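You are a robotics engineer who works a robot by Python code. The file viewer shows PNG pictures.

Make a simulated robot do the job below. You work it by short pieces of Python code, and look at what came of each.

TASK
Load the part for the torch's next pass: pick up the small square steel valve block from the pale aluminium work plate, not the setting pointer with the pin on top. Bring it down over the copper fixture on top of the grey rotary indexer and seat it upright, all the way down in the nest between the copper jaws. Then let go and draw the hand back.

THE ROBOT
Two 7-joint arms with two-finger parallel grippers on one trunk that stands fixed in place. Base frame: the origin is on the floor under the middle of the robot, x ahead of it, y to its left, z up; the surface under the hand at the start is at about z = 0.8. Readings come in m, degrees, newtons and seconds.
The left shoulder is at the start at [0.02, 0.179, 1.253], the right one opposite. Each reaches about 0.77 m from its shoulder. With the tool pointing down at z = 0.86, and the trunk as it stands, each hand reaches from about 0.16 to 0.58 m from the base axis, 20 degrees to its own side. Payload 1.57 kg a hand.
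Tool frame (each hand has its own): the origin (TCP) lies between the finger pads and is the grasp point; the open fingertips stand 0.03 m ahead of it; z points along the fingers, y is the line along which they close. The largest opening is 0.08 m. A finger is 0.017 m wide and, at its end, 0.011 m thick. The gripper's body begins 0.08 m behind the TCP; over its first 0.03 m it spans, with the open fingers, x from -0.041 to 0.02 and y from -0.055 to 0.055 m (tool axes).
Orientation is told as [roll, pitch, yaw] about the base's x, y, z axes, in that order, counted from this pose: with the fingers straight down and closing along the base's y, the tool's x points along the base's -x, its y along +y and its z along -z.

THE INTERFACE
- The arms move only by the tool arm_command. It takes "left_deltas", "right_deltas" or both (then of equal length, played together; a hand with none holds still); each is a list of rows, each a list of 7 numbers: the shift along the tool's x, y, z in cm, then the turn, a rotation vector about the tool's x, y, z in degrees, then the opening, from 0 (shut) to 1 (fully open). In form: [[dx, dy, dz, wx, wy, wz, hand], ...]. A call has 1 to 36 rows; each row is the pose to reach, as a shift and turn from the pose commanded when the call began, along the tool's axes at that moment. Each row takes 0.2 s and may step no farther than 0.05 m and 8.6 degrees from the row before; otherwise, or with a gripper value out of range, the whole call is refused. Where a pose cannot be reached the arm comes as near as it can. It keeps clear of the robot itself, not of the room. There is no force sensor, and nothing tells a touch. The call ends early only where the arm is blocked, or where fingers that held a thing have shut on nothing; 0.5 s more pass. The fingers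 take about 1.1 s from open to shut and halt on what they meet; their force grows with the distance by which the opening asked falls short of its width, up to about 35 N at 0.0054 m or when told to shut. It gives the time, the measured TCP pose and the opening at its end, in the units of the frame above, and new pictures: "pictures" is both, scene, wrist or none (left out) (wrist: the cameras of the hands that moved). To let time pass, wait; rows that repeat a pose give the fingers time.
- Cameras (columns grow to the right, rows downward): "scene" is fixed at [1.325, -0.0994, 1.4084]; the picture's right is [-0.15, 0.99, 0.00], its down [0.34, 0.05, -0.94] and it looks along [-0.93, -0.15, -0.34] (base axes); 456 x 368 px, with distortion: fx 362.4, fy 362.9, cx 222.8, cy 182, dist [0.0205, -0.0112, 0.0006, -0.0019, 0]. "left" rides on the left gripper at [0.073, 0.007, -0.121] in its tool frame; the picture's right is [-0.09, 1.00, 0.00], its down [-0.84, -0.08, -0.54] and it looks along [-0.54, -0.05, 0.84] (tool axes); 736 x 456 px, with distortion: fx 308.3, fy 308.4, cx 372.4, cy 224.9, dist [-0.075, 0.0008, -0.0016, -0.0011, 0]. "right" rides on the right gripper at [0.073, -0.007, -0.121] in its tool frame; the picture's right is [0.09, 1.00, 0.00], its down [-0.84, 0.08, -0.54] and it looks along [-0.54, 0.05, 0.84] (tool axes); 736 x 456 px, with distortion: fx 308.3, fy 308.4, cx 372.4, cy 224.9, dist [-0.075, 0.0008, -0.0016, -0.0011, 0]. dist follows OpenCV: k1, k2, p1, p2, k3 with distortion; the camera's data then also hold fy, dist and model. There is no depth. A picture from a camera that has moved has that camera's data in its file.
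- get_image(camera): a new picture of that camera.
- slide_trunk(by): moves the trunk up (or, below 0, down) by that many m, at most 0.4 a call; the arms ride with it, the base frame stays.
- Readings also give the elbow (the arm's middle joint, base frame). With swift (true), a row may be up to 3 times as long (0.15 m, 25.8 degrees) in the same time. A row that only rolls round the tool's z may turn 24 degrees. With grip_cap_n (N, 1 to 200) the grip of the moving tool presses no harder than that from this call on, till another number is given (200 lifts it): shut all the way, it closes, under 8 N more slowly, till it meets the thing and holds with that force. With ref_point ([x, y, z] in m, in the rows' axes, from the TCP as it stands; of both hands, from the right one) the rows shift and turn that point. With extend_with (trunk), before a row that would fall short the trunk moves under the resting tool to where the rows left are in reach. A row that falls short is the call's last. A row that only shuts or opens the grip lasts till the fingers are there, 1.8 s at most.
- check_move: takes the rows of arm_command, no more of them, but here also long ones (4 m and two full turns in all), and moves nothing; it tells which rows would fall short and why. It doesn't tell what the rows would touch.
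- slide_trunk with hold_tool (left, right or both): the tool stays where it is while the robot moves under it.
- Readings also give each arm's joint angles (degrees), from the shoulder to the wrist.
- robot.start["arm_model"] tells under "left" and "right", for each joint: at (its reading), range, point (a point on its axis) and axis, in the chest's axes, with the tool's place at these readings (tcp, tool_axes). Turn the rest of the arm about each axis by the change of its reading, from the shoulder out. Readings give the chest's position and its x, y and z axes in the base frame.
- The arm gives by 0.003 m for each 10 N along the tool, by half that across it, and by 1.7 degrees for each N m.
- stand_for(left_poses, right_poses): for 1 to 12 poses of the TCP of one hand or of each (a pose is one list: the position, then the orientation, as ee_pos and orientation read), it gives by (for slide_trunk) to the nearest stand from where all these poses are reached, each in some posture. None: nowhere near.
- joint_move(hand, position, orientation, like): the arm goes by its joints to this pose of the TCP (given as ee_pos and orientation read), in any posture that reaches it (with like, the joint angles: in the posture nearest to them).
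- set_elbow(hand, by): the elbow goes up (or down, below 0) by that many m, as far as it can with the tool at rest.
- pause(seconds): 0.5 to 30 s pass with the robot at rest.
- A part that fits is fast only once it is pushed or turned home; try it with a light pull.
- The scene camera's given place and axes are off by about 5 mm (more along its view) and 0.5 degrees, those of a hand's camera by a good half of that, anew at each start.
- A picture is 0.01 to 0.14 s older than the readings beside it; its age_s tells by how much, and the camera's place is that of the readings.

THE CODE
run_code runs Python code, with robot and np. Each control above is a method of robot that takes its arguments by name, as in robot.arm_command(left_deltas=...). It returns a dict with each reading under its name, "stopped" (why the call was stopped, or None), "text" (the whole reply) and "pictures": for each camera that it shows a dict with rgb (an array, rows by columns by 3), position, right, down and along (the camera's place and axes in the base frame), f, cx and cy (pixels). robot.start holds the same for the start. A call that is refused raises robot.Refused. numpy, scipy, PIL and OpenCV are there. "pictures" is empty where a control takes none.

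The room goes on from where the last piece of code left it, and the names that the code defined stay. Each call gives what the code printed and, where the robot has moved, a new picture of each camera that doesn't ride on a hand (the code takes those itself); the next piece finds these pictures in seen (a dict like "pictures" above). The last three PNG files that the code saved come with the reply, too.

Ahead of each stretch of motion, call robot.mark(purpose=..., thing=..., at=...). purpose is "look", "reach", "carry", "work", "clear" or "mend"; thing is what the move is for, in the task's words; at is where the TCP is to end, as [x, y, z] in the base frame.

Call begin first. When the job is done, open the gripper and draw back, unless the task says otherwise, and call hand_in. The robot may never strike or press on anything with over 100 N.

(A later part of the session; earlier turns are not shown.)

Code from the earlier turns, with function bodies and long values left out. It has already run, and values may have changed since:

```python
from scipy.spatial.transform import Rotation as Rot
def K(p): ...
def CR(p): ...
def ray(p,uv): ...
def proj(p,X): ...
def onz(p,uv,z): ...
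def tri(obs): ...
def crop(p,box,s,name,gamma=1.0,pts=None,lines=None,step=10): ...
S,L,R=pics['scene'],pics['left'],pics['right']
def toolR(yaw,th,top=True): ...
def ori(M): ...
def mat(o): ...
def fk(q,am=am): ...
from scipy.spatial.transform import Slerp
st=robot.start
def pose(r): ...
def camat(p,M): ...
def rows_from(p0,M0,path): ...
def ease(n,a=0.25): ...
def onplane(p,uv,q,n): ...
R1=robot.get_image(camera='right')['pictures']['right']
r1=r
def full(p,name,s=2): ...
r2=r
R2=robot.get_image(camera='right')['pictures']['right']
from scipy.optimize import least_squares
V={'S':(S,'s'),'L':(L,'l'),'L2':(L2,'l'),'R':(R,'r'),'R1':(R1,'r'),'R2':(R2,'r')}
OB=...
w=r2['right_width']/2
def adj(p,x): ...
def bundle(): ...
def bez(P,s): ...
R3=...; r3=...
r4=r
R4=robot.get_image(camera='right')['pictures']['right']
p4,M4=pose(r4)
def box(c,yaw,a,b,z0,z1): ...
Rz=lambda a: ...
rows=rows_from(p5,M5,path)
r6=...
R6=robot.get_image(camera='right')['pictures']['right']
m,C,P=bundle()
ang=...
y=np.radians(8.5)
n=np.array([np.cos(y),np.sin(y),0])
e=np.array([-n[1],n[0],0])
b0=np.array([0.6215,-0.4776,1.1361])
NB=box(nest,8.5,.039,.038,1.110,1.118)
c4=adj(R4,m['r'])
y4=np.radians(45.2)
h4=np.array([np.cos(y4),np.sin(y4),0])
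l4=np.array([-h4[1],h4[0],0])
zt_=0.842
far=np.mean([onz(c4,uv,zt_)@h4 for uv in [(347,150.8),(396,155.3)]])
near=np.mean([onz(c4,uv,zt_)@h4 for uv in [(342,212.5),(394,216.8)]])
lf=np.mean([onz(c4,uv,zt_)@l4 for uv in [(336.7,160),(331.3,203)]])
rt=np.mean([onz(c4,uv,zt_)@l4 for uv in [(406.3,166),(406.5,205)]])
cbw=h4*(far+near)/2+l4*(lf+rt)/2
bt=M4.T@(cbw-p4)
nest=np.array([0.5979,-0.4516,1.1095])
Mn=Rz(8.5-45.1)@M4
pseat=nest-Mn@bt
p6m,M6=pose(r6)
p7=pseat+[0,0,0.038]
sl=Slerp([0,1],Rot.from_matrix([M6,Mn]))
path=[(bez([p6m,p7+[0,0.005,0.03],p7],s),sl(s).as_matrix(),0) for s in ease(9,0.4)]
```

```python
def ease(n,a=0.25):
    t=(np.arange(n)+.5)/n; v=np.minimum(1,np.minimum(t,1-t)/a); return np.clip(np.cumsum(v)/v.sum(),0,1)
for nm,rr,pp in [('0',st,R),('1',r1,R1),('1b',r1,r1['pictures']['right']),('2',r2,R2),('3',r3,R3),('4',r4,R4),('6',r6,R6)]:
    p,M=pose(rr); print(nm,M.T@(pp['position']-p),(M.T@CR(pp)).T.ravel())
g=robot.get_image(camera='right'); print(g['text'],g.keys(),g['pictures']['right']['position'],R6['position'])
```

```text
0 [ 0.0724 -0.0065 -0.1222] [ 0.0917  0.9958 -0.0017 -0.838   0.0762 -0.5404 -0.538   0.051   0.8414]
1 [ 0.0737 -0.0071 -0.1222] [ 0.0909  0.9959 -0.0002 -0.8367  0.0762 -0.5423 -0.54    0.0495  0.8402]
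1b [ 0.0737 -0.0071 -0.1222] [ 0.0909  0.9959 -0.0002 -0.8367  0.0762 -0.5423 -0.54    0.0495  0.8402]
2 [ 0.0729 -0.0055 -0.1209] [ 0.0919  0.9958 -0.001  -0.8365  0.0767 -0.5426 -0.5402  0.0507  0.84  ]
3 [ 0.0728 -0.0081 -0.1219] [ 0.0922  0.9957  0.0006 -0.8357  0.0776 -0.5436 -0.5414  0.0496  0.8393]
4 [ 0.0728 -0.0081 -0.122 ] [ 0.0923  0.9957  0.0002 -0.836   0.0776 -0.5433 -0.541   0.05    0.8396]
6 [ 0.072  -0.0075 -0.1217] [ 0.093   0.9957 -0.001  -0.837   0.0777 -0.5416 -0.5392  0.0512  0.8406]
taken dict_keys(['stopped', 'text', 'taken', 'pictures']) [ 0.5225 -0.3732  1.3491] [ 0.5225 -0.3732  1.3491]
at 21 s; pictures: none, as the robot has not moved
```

```python
camT=np.array([0.073,-0.007,-0.1215])
camR=Rot.from_matrix([pose(rr)[1].T@CR(pp) for rr,pp in [(st,R),(r1,R1),(r2,R2),(r3,R3),(r6,R6)]]).mean().as_matrix()
def toolof(c):
    M=CR(c)@camR.T; return c['position']-M@camT,M
q2,N2=toolof(R2)
FIX=[('R2',q2+N2@np.array(x),uv) for x,uv in [((.0085,-w,.03),(312.5,165)),((-.0085,-w,.03),(314,191)),((.0085,w,.03),(426,175.5)),((-.0085,w,.03),(420.3,201))]]
FIX+=[('S',q2+N2@np.array(x),uv) for x,uv in [((.0085,w,.03),(268.5,303.7)),((-.0085,-w,.03),(287,296.3))]]
m,C,P=bundle()
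for k in m: print(k,m[k][:3]*1000,np.degrees(m[k][3:]))
for k in ['B--','A+-','s3','s4','top','pscrew','pcorner']: print(k,P[k])
c4=adj(R4,m['r']); q4,N4=toolof(R4); zt_=P['top'][2]
far=np.mean([onz(c4,uv,zt_)@h4 for uv in [(347,150.8),(396,155.3)]]);near=np.mean([onz(c4,uv,zt_)@h4 for uv in [(342,212.5),(394,216.8)]])
lf=np.mean([onz(c4,uv,zt_)@l4 for uv in [(336.7,160),(331.3,203)]]);rt=np.mean([onz(c4,uv,zt_)@l4 for uv in [(406.3,166),(406.5,205)]])
cbw=h4*(far+near)/2+l4*(lf+rt)/2; cbw[2]=0.8003
bt=N4.T@(cbw-q4); print(far-near,lf-rt,bt)
c6=adj(R6,m['r']); zB=P['B--'][2]; b0=onz(c6,(505.7,253.3),zB)
nest=b0-0.0195*n+0.029*e; nest[2]=zB-0.0267; print(nest)
pseat=nest-Mn@bt; print(pseat)
q6,N6=toolof(R6)
p7=pseat+[0,0,0.038]
sl=Slerp([0,1],Rot.from_matrix([N6,Mn]))
path=[(bez([q6,p7+[0,0.005,0.03],p7],s),sl(s).as_matrix(),0) for s in ease(9,0.4)]
rows=rows_from(q6,N6,path)
t=robot.check_move(right_deltas=rows+rows_from(q6,N6,[(pseat,Mn,0)]))['text']; print(t)
if 'every row' in t and np.linalg.norm(nest-[0.598,-0.452,1.11])<0.005:
    robot.mark(purpose='carry',thing='steel valve block',at=[float(v) for v in pseat])
    r=robot.arm_command(right_deltas=rows); print(r['text']); r7=r
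    R7=robot.get_image(camera='right')['pictures']['right']; L7=robot.get_image(camera='left')['pictures']['left']; S7=robot.get_image(camera='scene')['pictures']['scene']
    c7=adj(R7,m['r']); q7,N7=toolof(R7); bb=q7+N7@bt; print('block',bb,(bb-nest)@n,(bb-nest)@e)
    crop(R7,(280,130,460,345),6,'a.png',2.0)
    crop(R7,(280,130,460,345),6,'b.png',2.0,lines=[proj(c7,b) for b in box(nest,8.5,.039,.039,nest[2],nest[2]+.008)],pts=proj(c7,[P[k] for k in ['A+-','A++','s2','s3','s4','B--','B+-']]))
    crop(S7,(80,130,170,220),11,'c.png',1.0)
```

```text
rms 0.4909512753171235 max 1.658710251416096
s [-1.3203 -4.0396  1.1105] [ 0.4129 -0.076   0.0443]
l [ 2.3321 -0.2577  0.0688] [-0.0249  0.3548 -0.2188]
r [1.2792 0.6167 2.7845] [-0.402   0.3279  0.0749]
B-- [ 0.6221 -0.4785  1.1357]
A+- [ 0.5828 -0.4842  1.1322]
s3 [ 0.6352 -0.4587  1.1361]
s4 [ 0.6627 -0.4542  1.1362]
top [ 0.6869 -0.0622  0.8422]
pscrew [ 0.5961 -0.0677  0.8005]
pcorner [ 0.5758 -0.067   0.799 ]
0.034621119371061326 0.03443828539495419 [-0.0275  0.0004  0.0359]
[ 0.5985 -0.4524  1.109 ]
[ 0.5825 -0.4544  1.1512]
every row is in reach
time_s: 23.1
left_ee_pos: [0.4005, 0.0383, 1.4754]
left_orientation: [-0.1, -0.2, 0.0]
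left_width: 0.0802
left_joint angles: [144.2, 2.6, -120.2, 42.3, 144.7, -114.8, 37.3]
left_elbow: [0.2031, 0.1701, 1.5516]
right_ee_pos: [0.5863, -0.4529, 1.1881]
right_orientation: [-0.2, 58.6, -171.8]
right_width: 0.0339
right_joint angles: [103.4, 69.8, -114.9, 70.0, -59.1, 23.4, -25.9]
right_elbow: [0.1449, -0.4425, 1.3381]
right joints allow a turn about the tool's z of: [220.0, -150.0]
trunk travel left (down, up): [-0.376, 0.194]
chest position: [0.0004, -0.0009, 1.3237]
chest axes: [[1.0, 0.0, -0.0003], [0.0, 1.0, 0.0003], [0.0003, -0.0003, 1.0]]
block [ 0.6032 -0.4512  1.1464] 0.004769681730565653 0.00045829135823308837
at 23 s; pictures: scene, a.png, b.png, c.png
```

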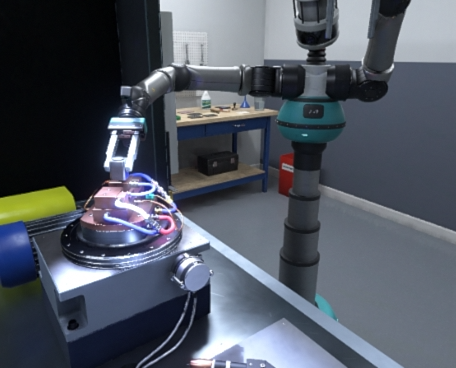

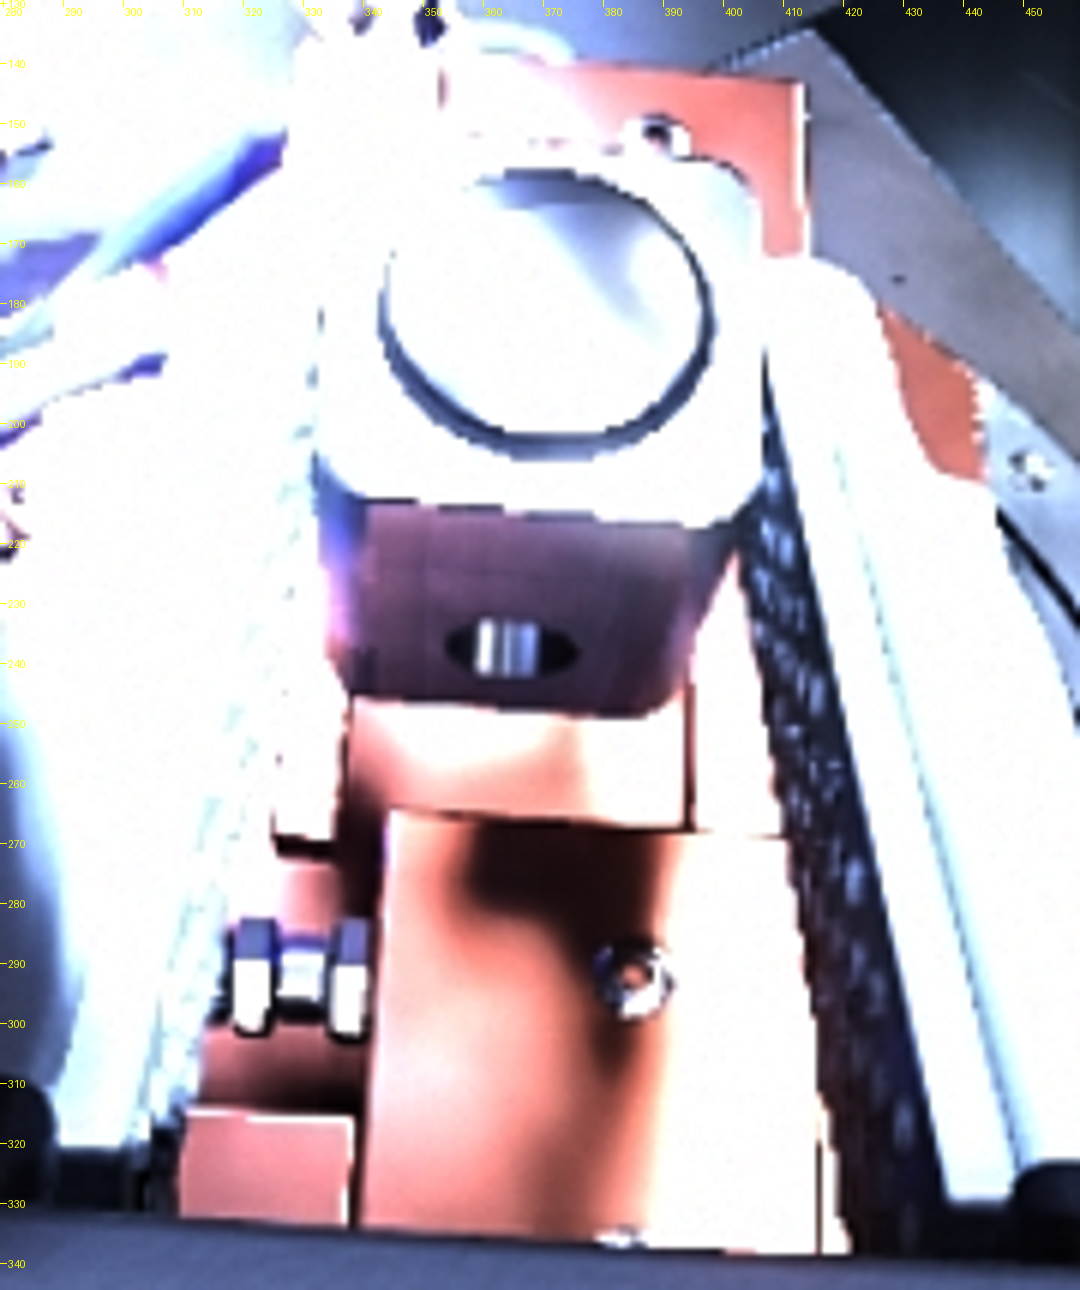

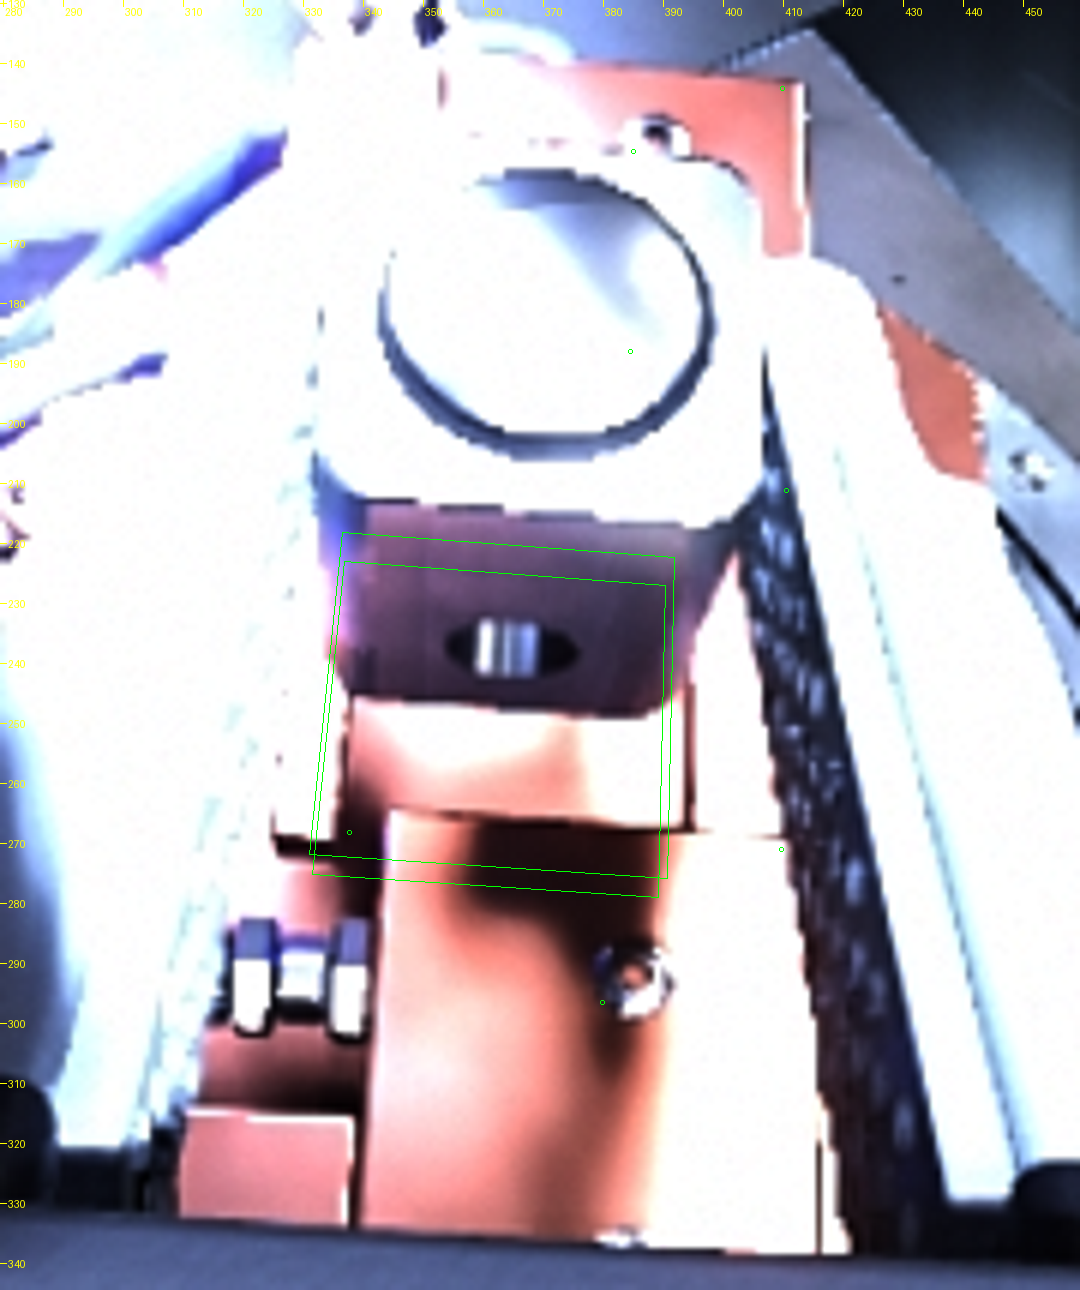

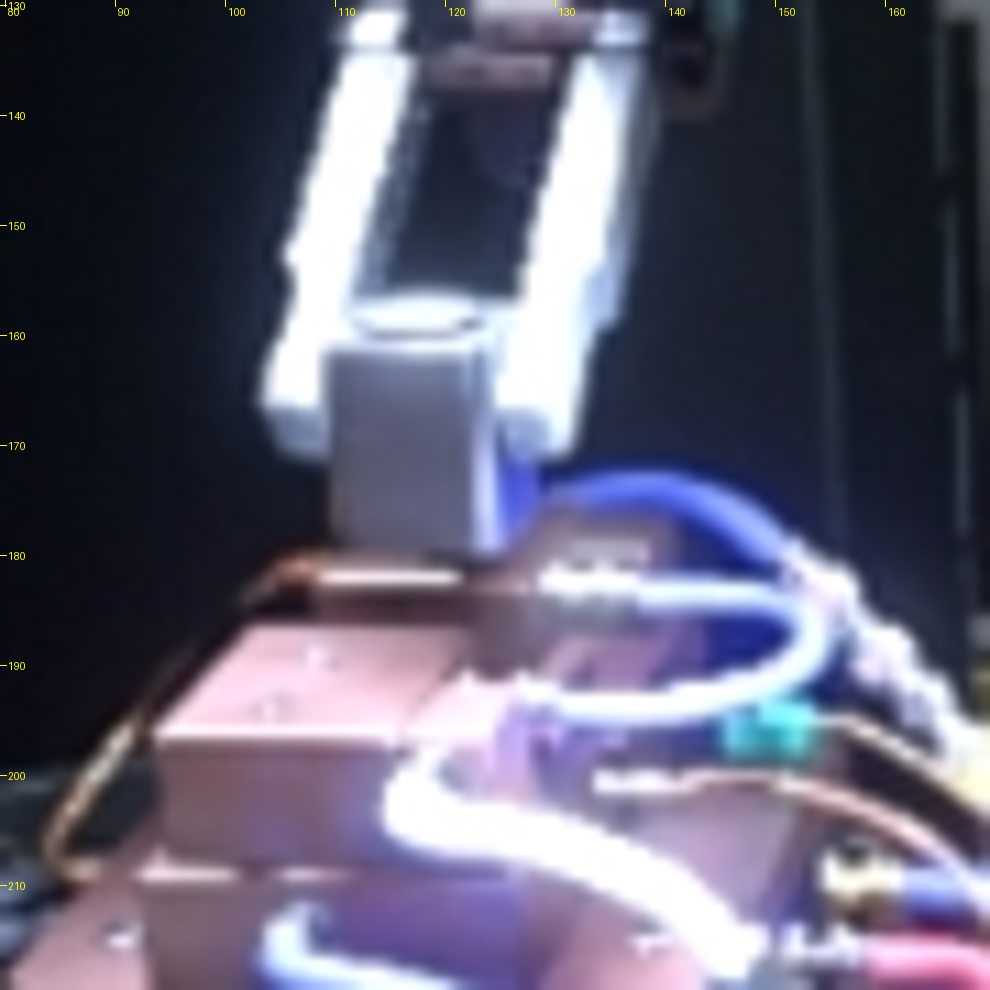

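```python
V['R7']=(R7,'r')
for k,uv in {'s2':(385.3,292.6),'s4':(388.7,152.8),'B+-':(413.7,143),'A++':(343,264.3)}.items(): OB[k]['R7']=uv
def bundle(sp=.0015,sr=.2):
    vs=list(V);ns=list(OB)
    X0=np.concatenate([np.zeros(18+6*len(vs))]+[tri([(V[v][0],uv) for v,uv in OB[n].items()])[0] for n in ns])
    d=np.radians(1)
    sig=np.array([.005,.005,.01,.5*d,.5*d,.5*d]+([.003]*3+[.3*d]*3)*2+([sp]*3+[sr*d]*3)*len(vs))
    def un(x):
        m={k:x[6*i:6*i+6] for i,k in enumerate('slr')}
        C={v:adj(V[v][0],m[V[v][1]]+x[18+6*i:24+6*i]) for i,v in enumerate(vs)}
        return m,C,dict(zip(ns,x[len(sig):].reshape(-1,3)))
    def res(x):
        m,C,P=un(x); o=[x[:len(sig)]/sig]
        for n in ns:
            for v,uv in OB[n].items(): o.append((proj(C[v],P[n])[0]-uv)/0.5)
        for v,X,uv in FIX: o.append((proj(adj(V[v][0],m[V[v][1]]),X)[0]-uv)/1.5)
        return np.concatenate(o)
    s=least_squares(res,X0,x_scale=0.001); print('rms',np.sqrt(np.mean(s.fun**2)),'max',np.abs(s.fun).max()); return un(s.x)
bc=CR(c4).T@(cbw-c4['position']); bax=CR(c4).T@np.array([h4,l4,[0,0,1]]).T   # block in camera frame
m,C,P=bundle()
for k in ['B--','A+-','A++','s2','s4','top','pscrew']: print(k,P[k])
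c7=C['R7']; bb=c7['position']+CR(c7)@bc; ax=CR(c7)@bax
print('block',bb,'yaw',np.degrees(np.arctan2(ax[1,0],ax[0,0])),'up',ax[:,2])
zA=P['A+-'][2]; zB=P['B--'][2]; zf=zB-0.0267
a=[onz(c7,uv,zA) for uv in [(345,264.3),(409,269)]]
print('A edge',[(x-bb)@n for x in a],ang(a[1]-a[0]),'B edge',(P['B--']-bb)@n,(P['B-+']-bb)@n)
print('lips',[(onz(c7,uv,zf+.008)-bb)@e for uv in [(395.2,246),(395.2,266),(337.3,247),(335.2,268)]])
print('floor',zf-bb[2])
crop(R7,(315,225,420,285),11,'a.png',2.5)
crop(L7,(50,170,180,290),8,'b.png',1.2)
```

```text
rms 0.47134673550978645 max 1.61824874821923
B-- [ 0.6234 -0.4795  1.1347]
A+- [ 0.5839 -0.4853  1.1311]
A++ [ 0.577  -0.4421  1.1309]
s2 [ 0.5653 -0.4705  1.1312]
s4 [ 0.6641 -0.455   1.1354]
top [ 0.6872 -0.0622  0.8416]
pscrew [ 0.5966 -0.0679  0.7998]
block [ 0.6017 -0.4499  1.1463] yaw 8.706676703338541 up [-0.007  -0.0024  1.    ]
A edge [np.float64(-0.023142944433461234), np.float64(-0.023339017029294102)] 8.214843469739748 B edge 0.017075778979630214 0.0174558839719402
lips [np.float64(-0.022649688144414995), np.float64(-0.022872172048350927), np.float64(0.016679039370794776), np.float64(0.016676283176034177)]
floor -0.03832515700359718
at 23 s; pictures: a.png, b.png
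```

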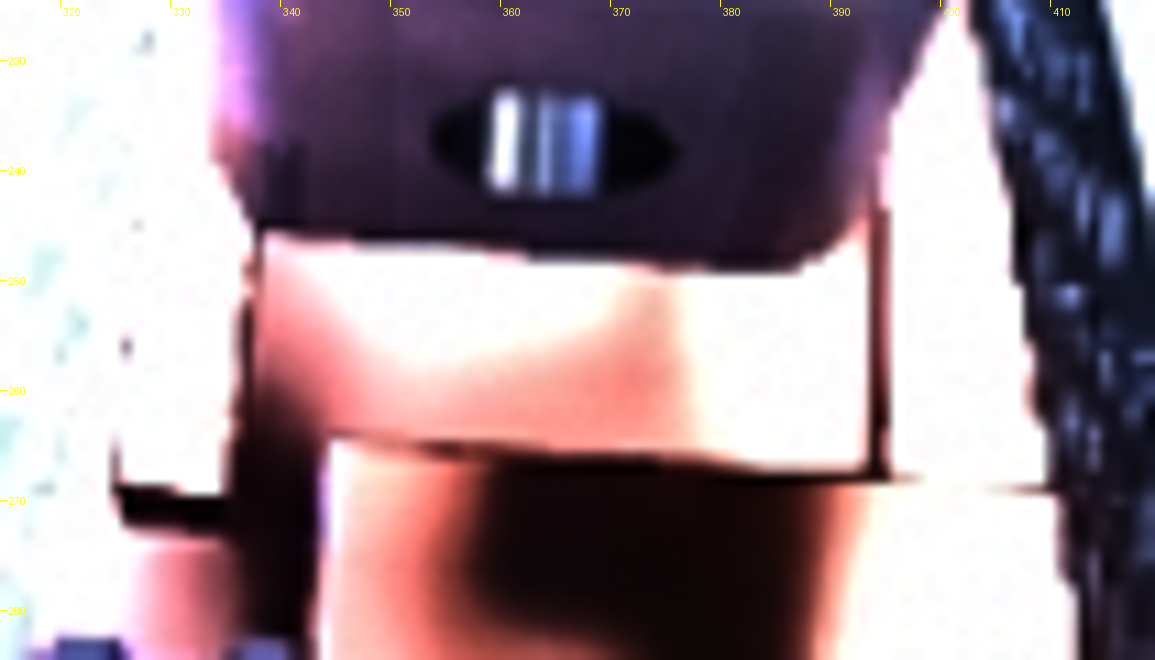

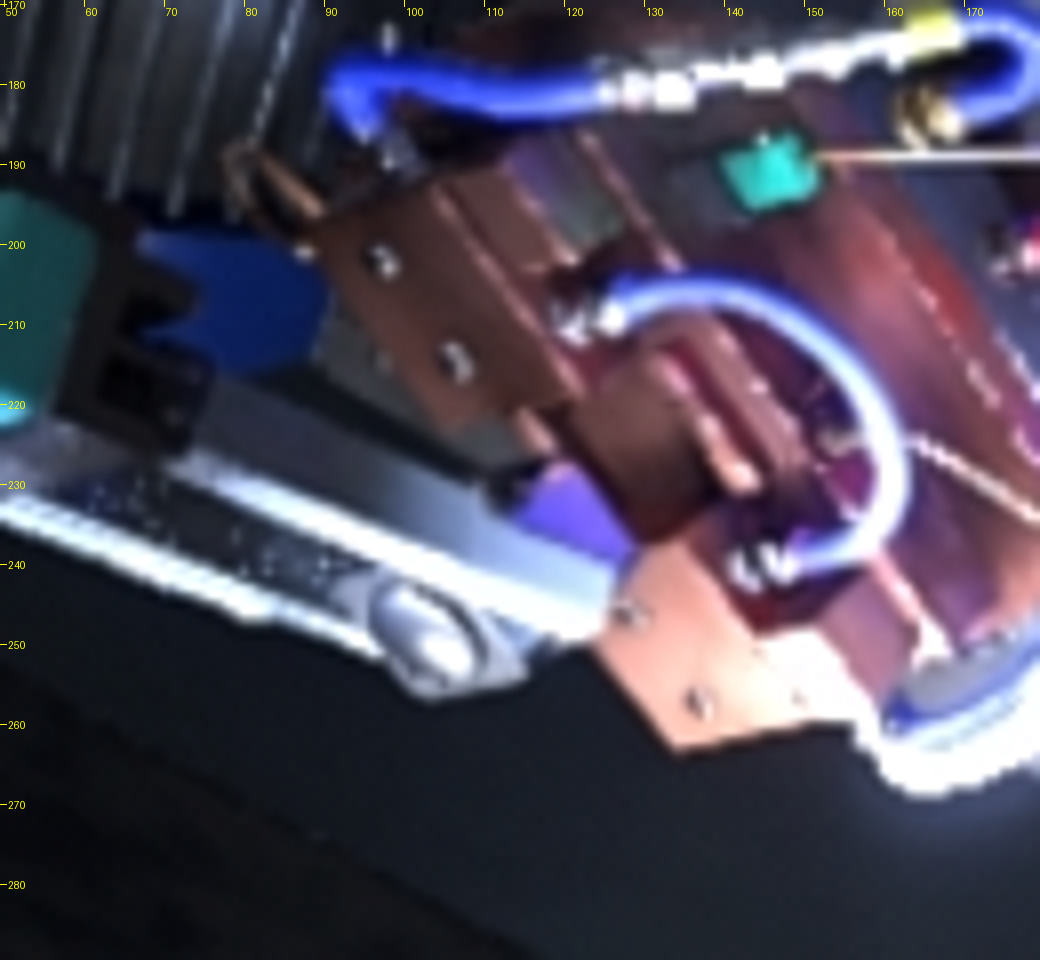

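```python
d=-0.003*n-0.003*e
q7,N7=toolof(R7)
path=[(q7+d*a+np.array([0,0,-z]),N7,0) for a,z in [(0.45,0.002),(0.9,0.005),(1,0.008)]]
robot.mark(purpose='carry',thing='steel valve block',at=[float(v) for v in q7+d+[0,0,-0.0385]])
r=robot.arm_command(right_deltas=rows_from(q7,N7,path)); print(r['text']); r8=r
def snap(): return [robot.get_image(camera=c)['pictures'][c] for c in ['right','left','scene']]
R8,L8,S8=snap()
print(R8['position']-R7['position'])
crop(R8,(300,125,440,325),6,'a.png',2.0)
crop(R8,(315,225,420,305),11,'b.png',2.5)
```

```text
time_s: 24.2
left_ee_pos: [0.4005, 0.0382, 1.4754]
left_orientation: [-0.1, -0.2, 0.0]
left_width: 0.0802
left_joint angles: [144.2, 2.5, -120.2, 42.3, 144.7, -114.8, 37.3]
left_elbow: [0.2031, 0.1701, 1.5516]
right_ee_pos: [0.5828, -0.4565, 1.1809]
right_orientation: [-0.2, 58.6, -171.8]
right_width: 0.0339
right_joint angles: [101.7, 70.5, -114.0, 70.0, -57.7, 22.9, -27.8]
right_elbow: [0.1412, -0.4468, 1.3386]
right joints allow a turn about the tool's z of: [220.0, -150.0]
trunk travel left (down, up): [-0.376, 0.194]
chest position: [0.0003, -0.0009, 1.3237]
chest axes: [[1.0, 0.0, -0.0003], [0.0, 1.0, 0.0002], [0.0003, -0.0002, 1.0]]
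[-0.0044 -0.0029 -0.0069]
at 24 s; pictures: scene, a.png, b.png
```

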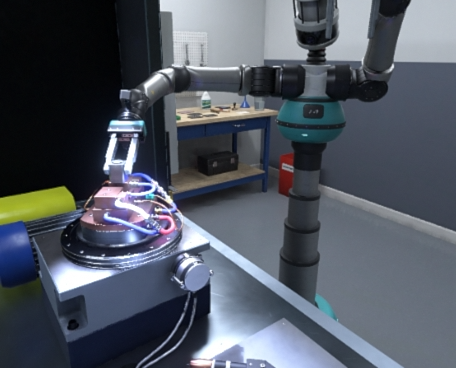

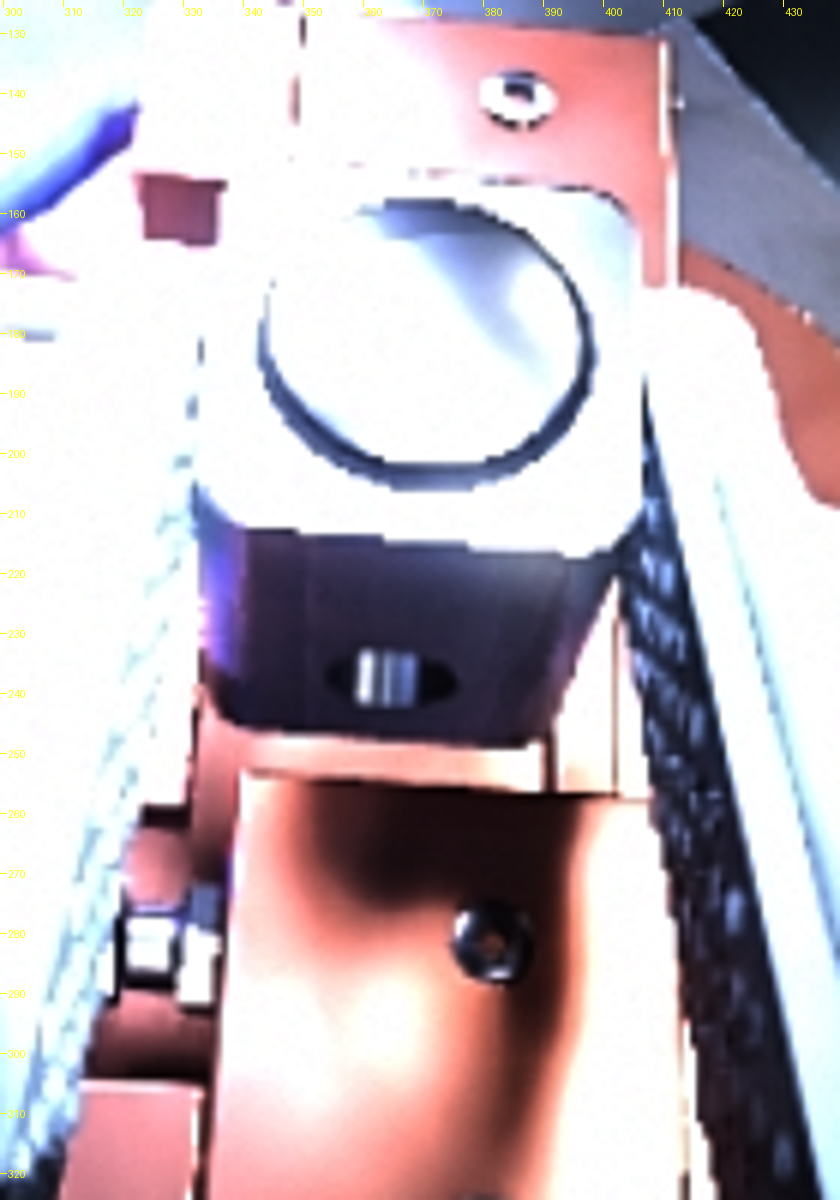

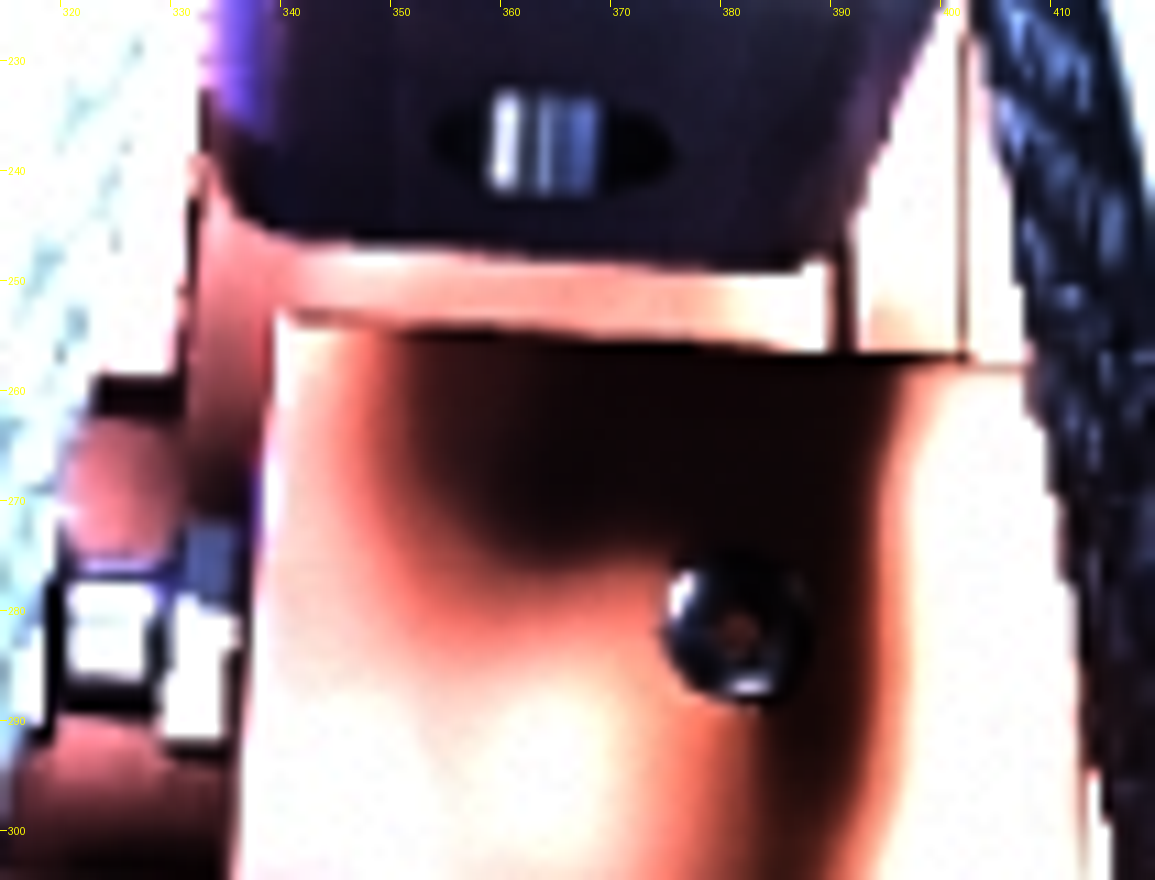

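```python
V['R8']=(R8,'r')
for k,uv in {'s2':(381.5,281.5),'s4':(385.8,141),'B+-':(411.3,131),'A++':(338.8,252.7)}.items(): OB[k]['R8']=uv
m,C,P=bundle()
c8=C['R8']; bb=c8['position']+CR(c8)@bc; ax=CR(c8)@bax
print('block',bb,'yaw',np.degrees(np.arctan2(ax[1,0],ax[0,0])),'up',ax[:,2], C['R8']['position']-C['R7']['position'])
zA=P['A+-'][2]; zB=P['B--'][2]; zf=zB-0.0267
a=[onz(c8,uv,zA) for uv in [(341,252.8),(407,257.8)]]
print('A edge',[(x-bb)@n for x in a],ang(a[1]-a[0]),'B edge',(P['B--']-bb)@n,(P['B-+']-bb)@n)
print('lips',[(onz(c8,uv,zf+.008)-bb)@e for uv in [(392.2,247),(392.4,255),(331.5,245),(330.4,257)]])
print('floor',zf-bb[2])
```

```text
rms 0.4610718908784977 max 1.6506216404912948
block [ 0.5978 -0.4537  1.1394] yaw 8.692459933065768 up [-0.0062 -0.002   1.    ] [-0.0041 -0.0036 -0.0068]
A edge [np.float64(-0.018443376096585185), np.float64(-0.01864619525047713)] 8.206873780183429 B edge 0.021762867583977916 0.022138189074818095
lips [np.float64(-0.019677265459380793), np.float64(-0.019916887309367626), np.float64(0.020154577198419035), np.float64(0.020023662838980185)]
floor -0.03141301523388673
at 24 s; pictures: none, as the robot has not moved
```

```python
d=0.0013*n
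q8,N8=toolof(R8)
path=[(q8+d*a+np.array([0,0,-z/1000]),N8,0) for a,z in [(0.6,2),(1,5.5),(1,10.5),(1,16),(1,21.5),(1,26),(1,29),(1,31),(1,32.5)]]
robot.mark(purpose='carry',thing='steel valve block',at=[float(v) for v in path[-1][0]])
r=robot.arm_command(right_deltas=rows_from(q8,N8,path)); print(r['text'],r['stopped']); r9=r
R9,L9,S9=snap()
print(R9['position']-R8['position'])
crop(R9,(280,70,460,320),5,'a.png',2.0)
crop(L9,(70,180,180,280),9,'b.png',1.0)
crop(S9,(80,140,170,220),11,'c.png',1.0)
```

```text
time_s: 26.4
left_ee_pos: [0.3987, 0.0386, 1.4762]
left_orientation: [-0.1, -0.2, 0.0]
left_width: 0.0802
left_joint angles: [144.2, 2.5, -120.2, 42.3, 144.7, -114.8, 37.3]
left_elbow: [0.2031, 0.1701, 1.5516]
right_ee_pos: [0.5831, -0.4566, 1.1507]
right_orientation: [-0.1, 59.0, -171.6]
right_width: 0.0339
right_joint angles: [94.3, 69.8, -110.4, 68.5, -52.5, 19.4, -34.2]
right_elbow: [0.1452, -0.4431, 1.3227]
right joints allow a turn about the tool's z of: [240.0, -140.0]
trunk travel left (down, up): [-0.376, 0.194]
chest position: [0.0014, 0.0002, 1.3236]
chest axes: [[1.0, 0.0, 0.0002], [0.0, 1.0, -0.0001], [-0.0002, 0.0001, 1.0]] None
[ 0.0007 -0.0007 -0.0315]
at 26 s; pictures: scene, a.png, b.png, c.png
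```

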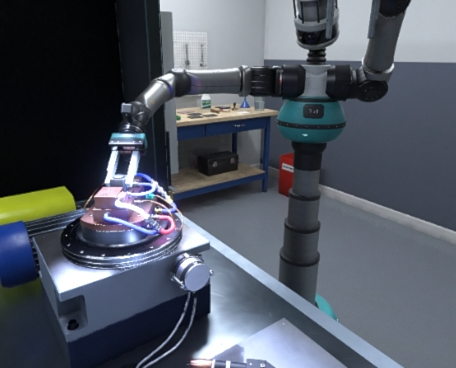

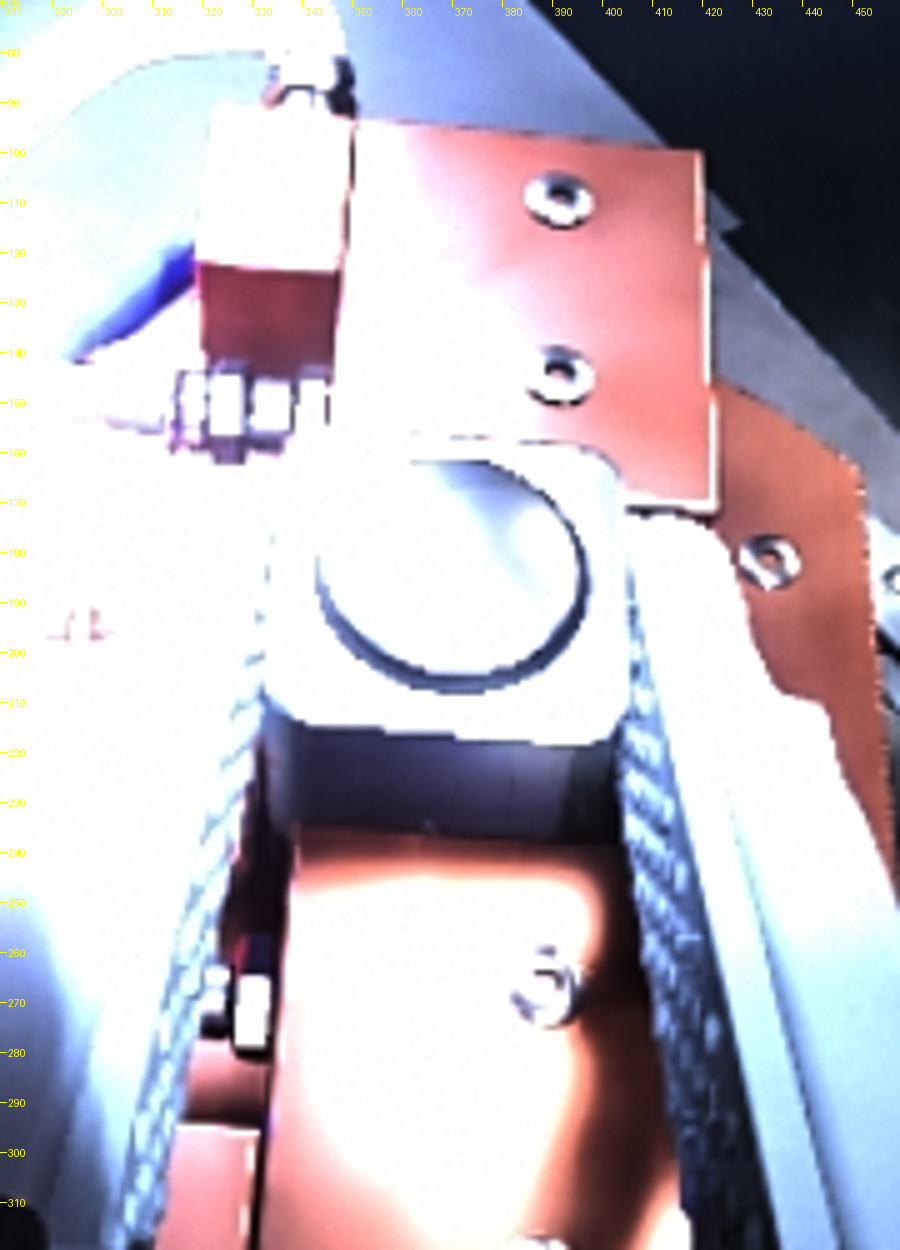

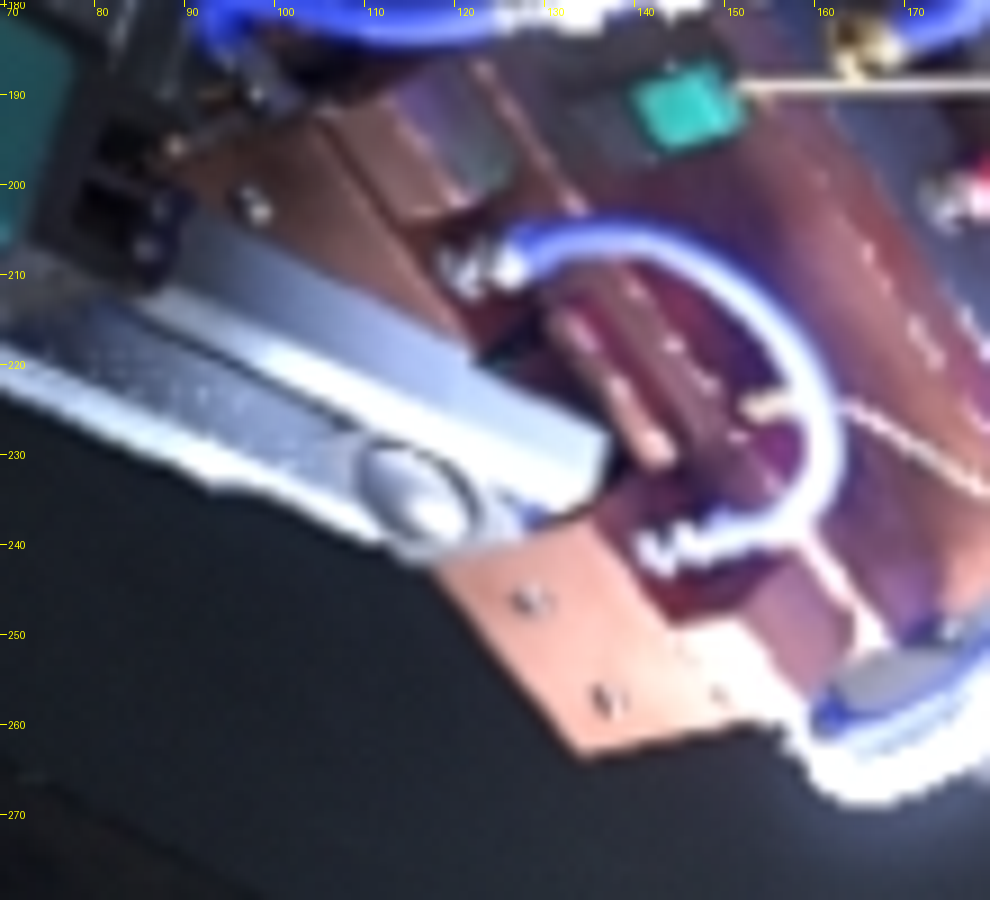

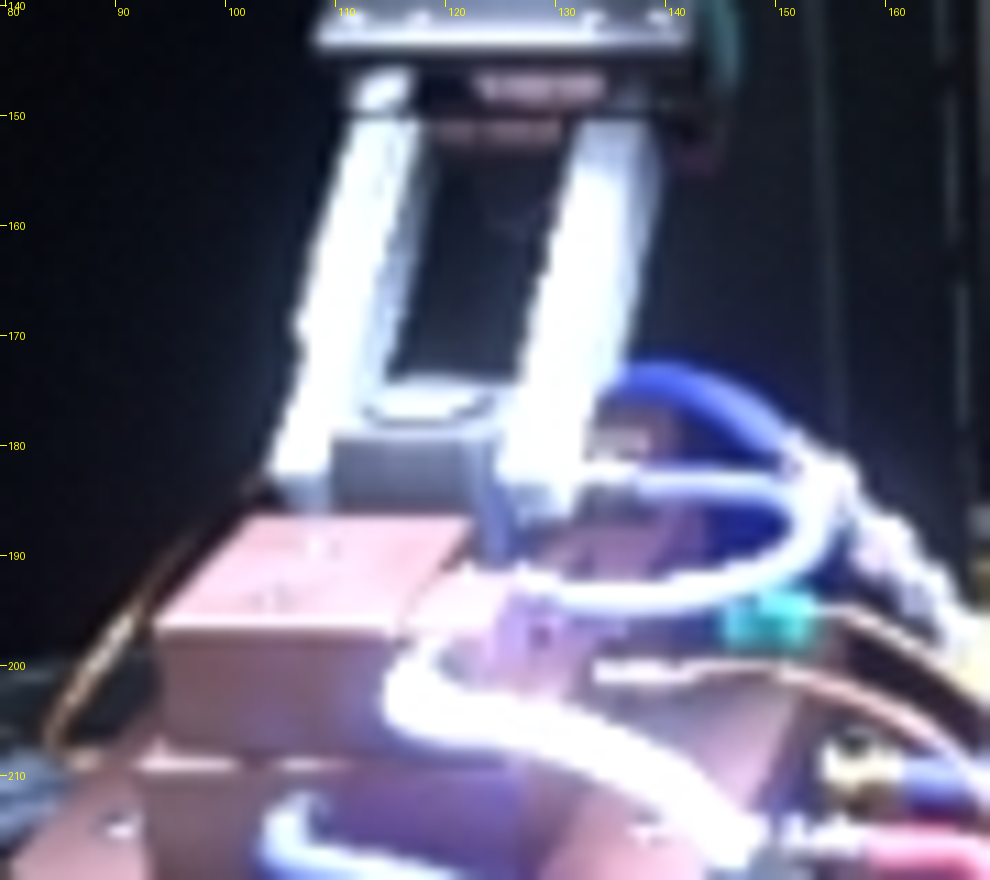

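```python
V['R9']=(R9,'r')
for k,uv in {'s2':(388.6,267.7),'s4':(391.3,109.5),'s3':(391.5,144.6),'B+-':(420.2,99.6),'B--':(423.2,171.8),'A++':(338.8,234.2)}.items(): OB[k]['R9']=uv
m,C,P=bundle()
c9=C['R9']; bb=c9['position']+CR(c9)@bc; ax=CR(c9)@bax
print('block if unslipped',bb,'yaw',np.degrees(np.arctan2(ax[1,0],ax[0,0])),'up',ax[:,2], C['R9']['position']-C['R8']['position'])
zA=P['A+-'][2]; zB=P['B--'][2]; print(zA,zB,(P['B--']-bb)@n,(P['A++']-bb)@n,(P['B--']-bb)@e)
for uv in [(480.3,263.7),(483.8,260.7)]:
    X=onplane(C['R6'],uv,P['B--'],n); print(uv,(X-P['B--'])@e,X[2]-zB)
R9b=robot.get_image(camera='right')['pictures']['right']
crop(R8,(315,140,425,250),10,'a.png',3.0)
crop(R9,(315,140,425,250),10,'b.png',3.0)
crop(R9b,(315,140,425,250),10,'c.png',0.7)
```

```text
rms 0.4709650319861654 max 1.7149641442226766
block if unslipped [ 0.5994 -0.4537  1.1084] yaw 8.664505595764737 up [-0.0097 -0.0028  0.9999] [ 0.0008  0.0003 -0.031 ]
1.130784561937915 1.1340705628284602 0.020395960157657662 -0.01978050279177838 -0.029801788260756416
(480.3, 263.7) 0.009221424490878191 -0.028023165139160033
(483.8, 260.7) 0.009531210994591956 -0.019983150553740447
at 26 s; pictures: a.png, b.png, c.png
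```

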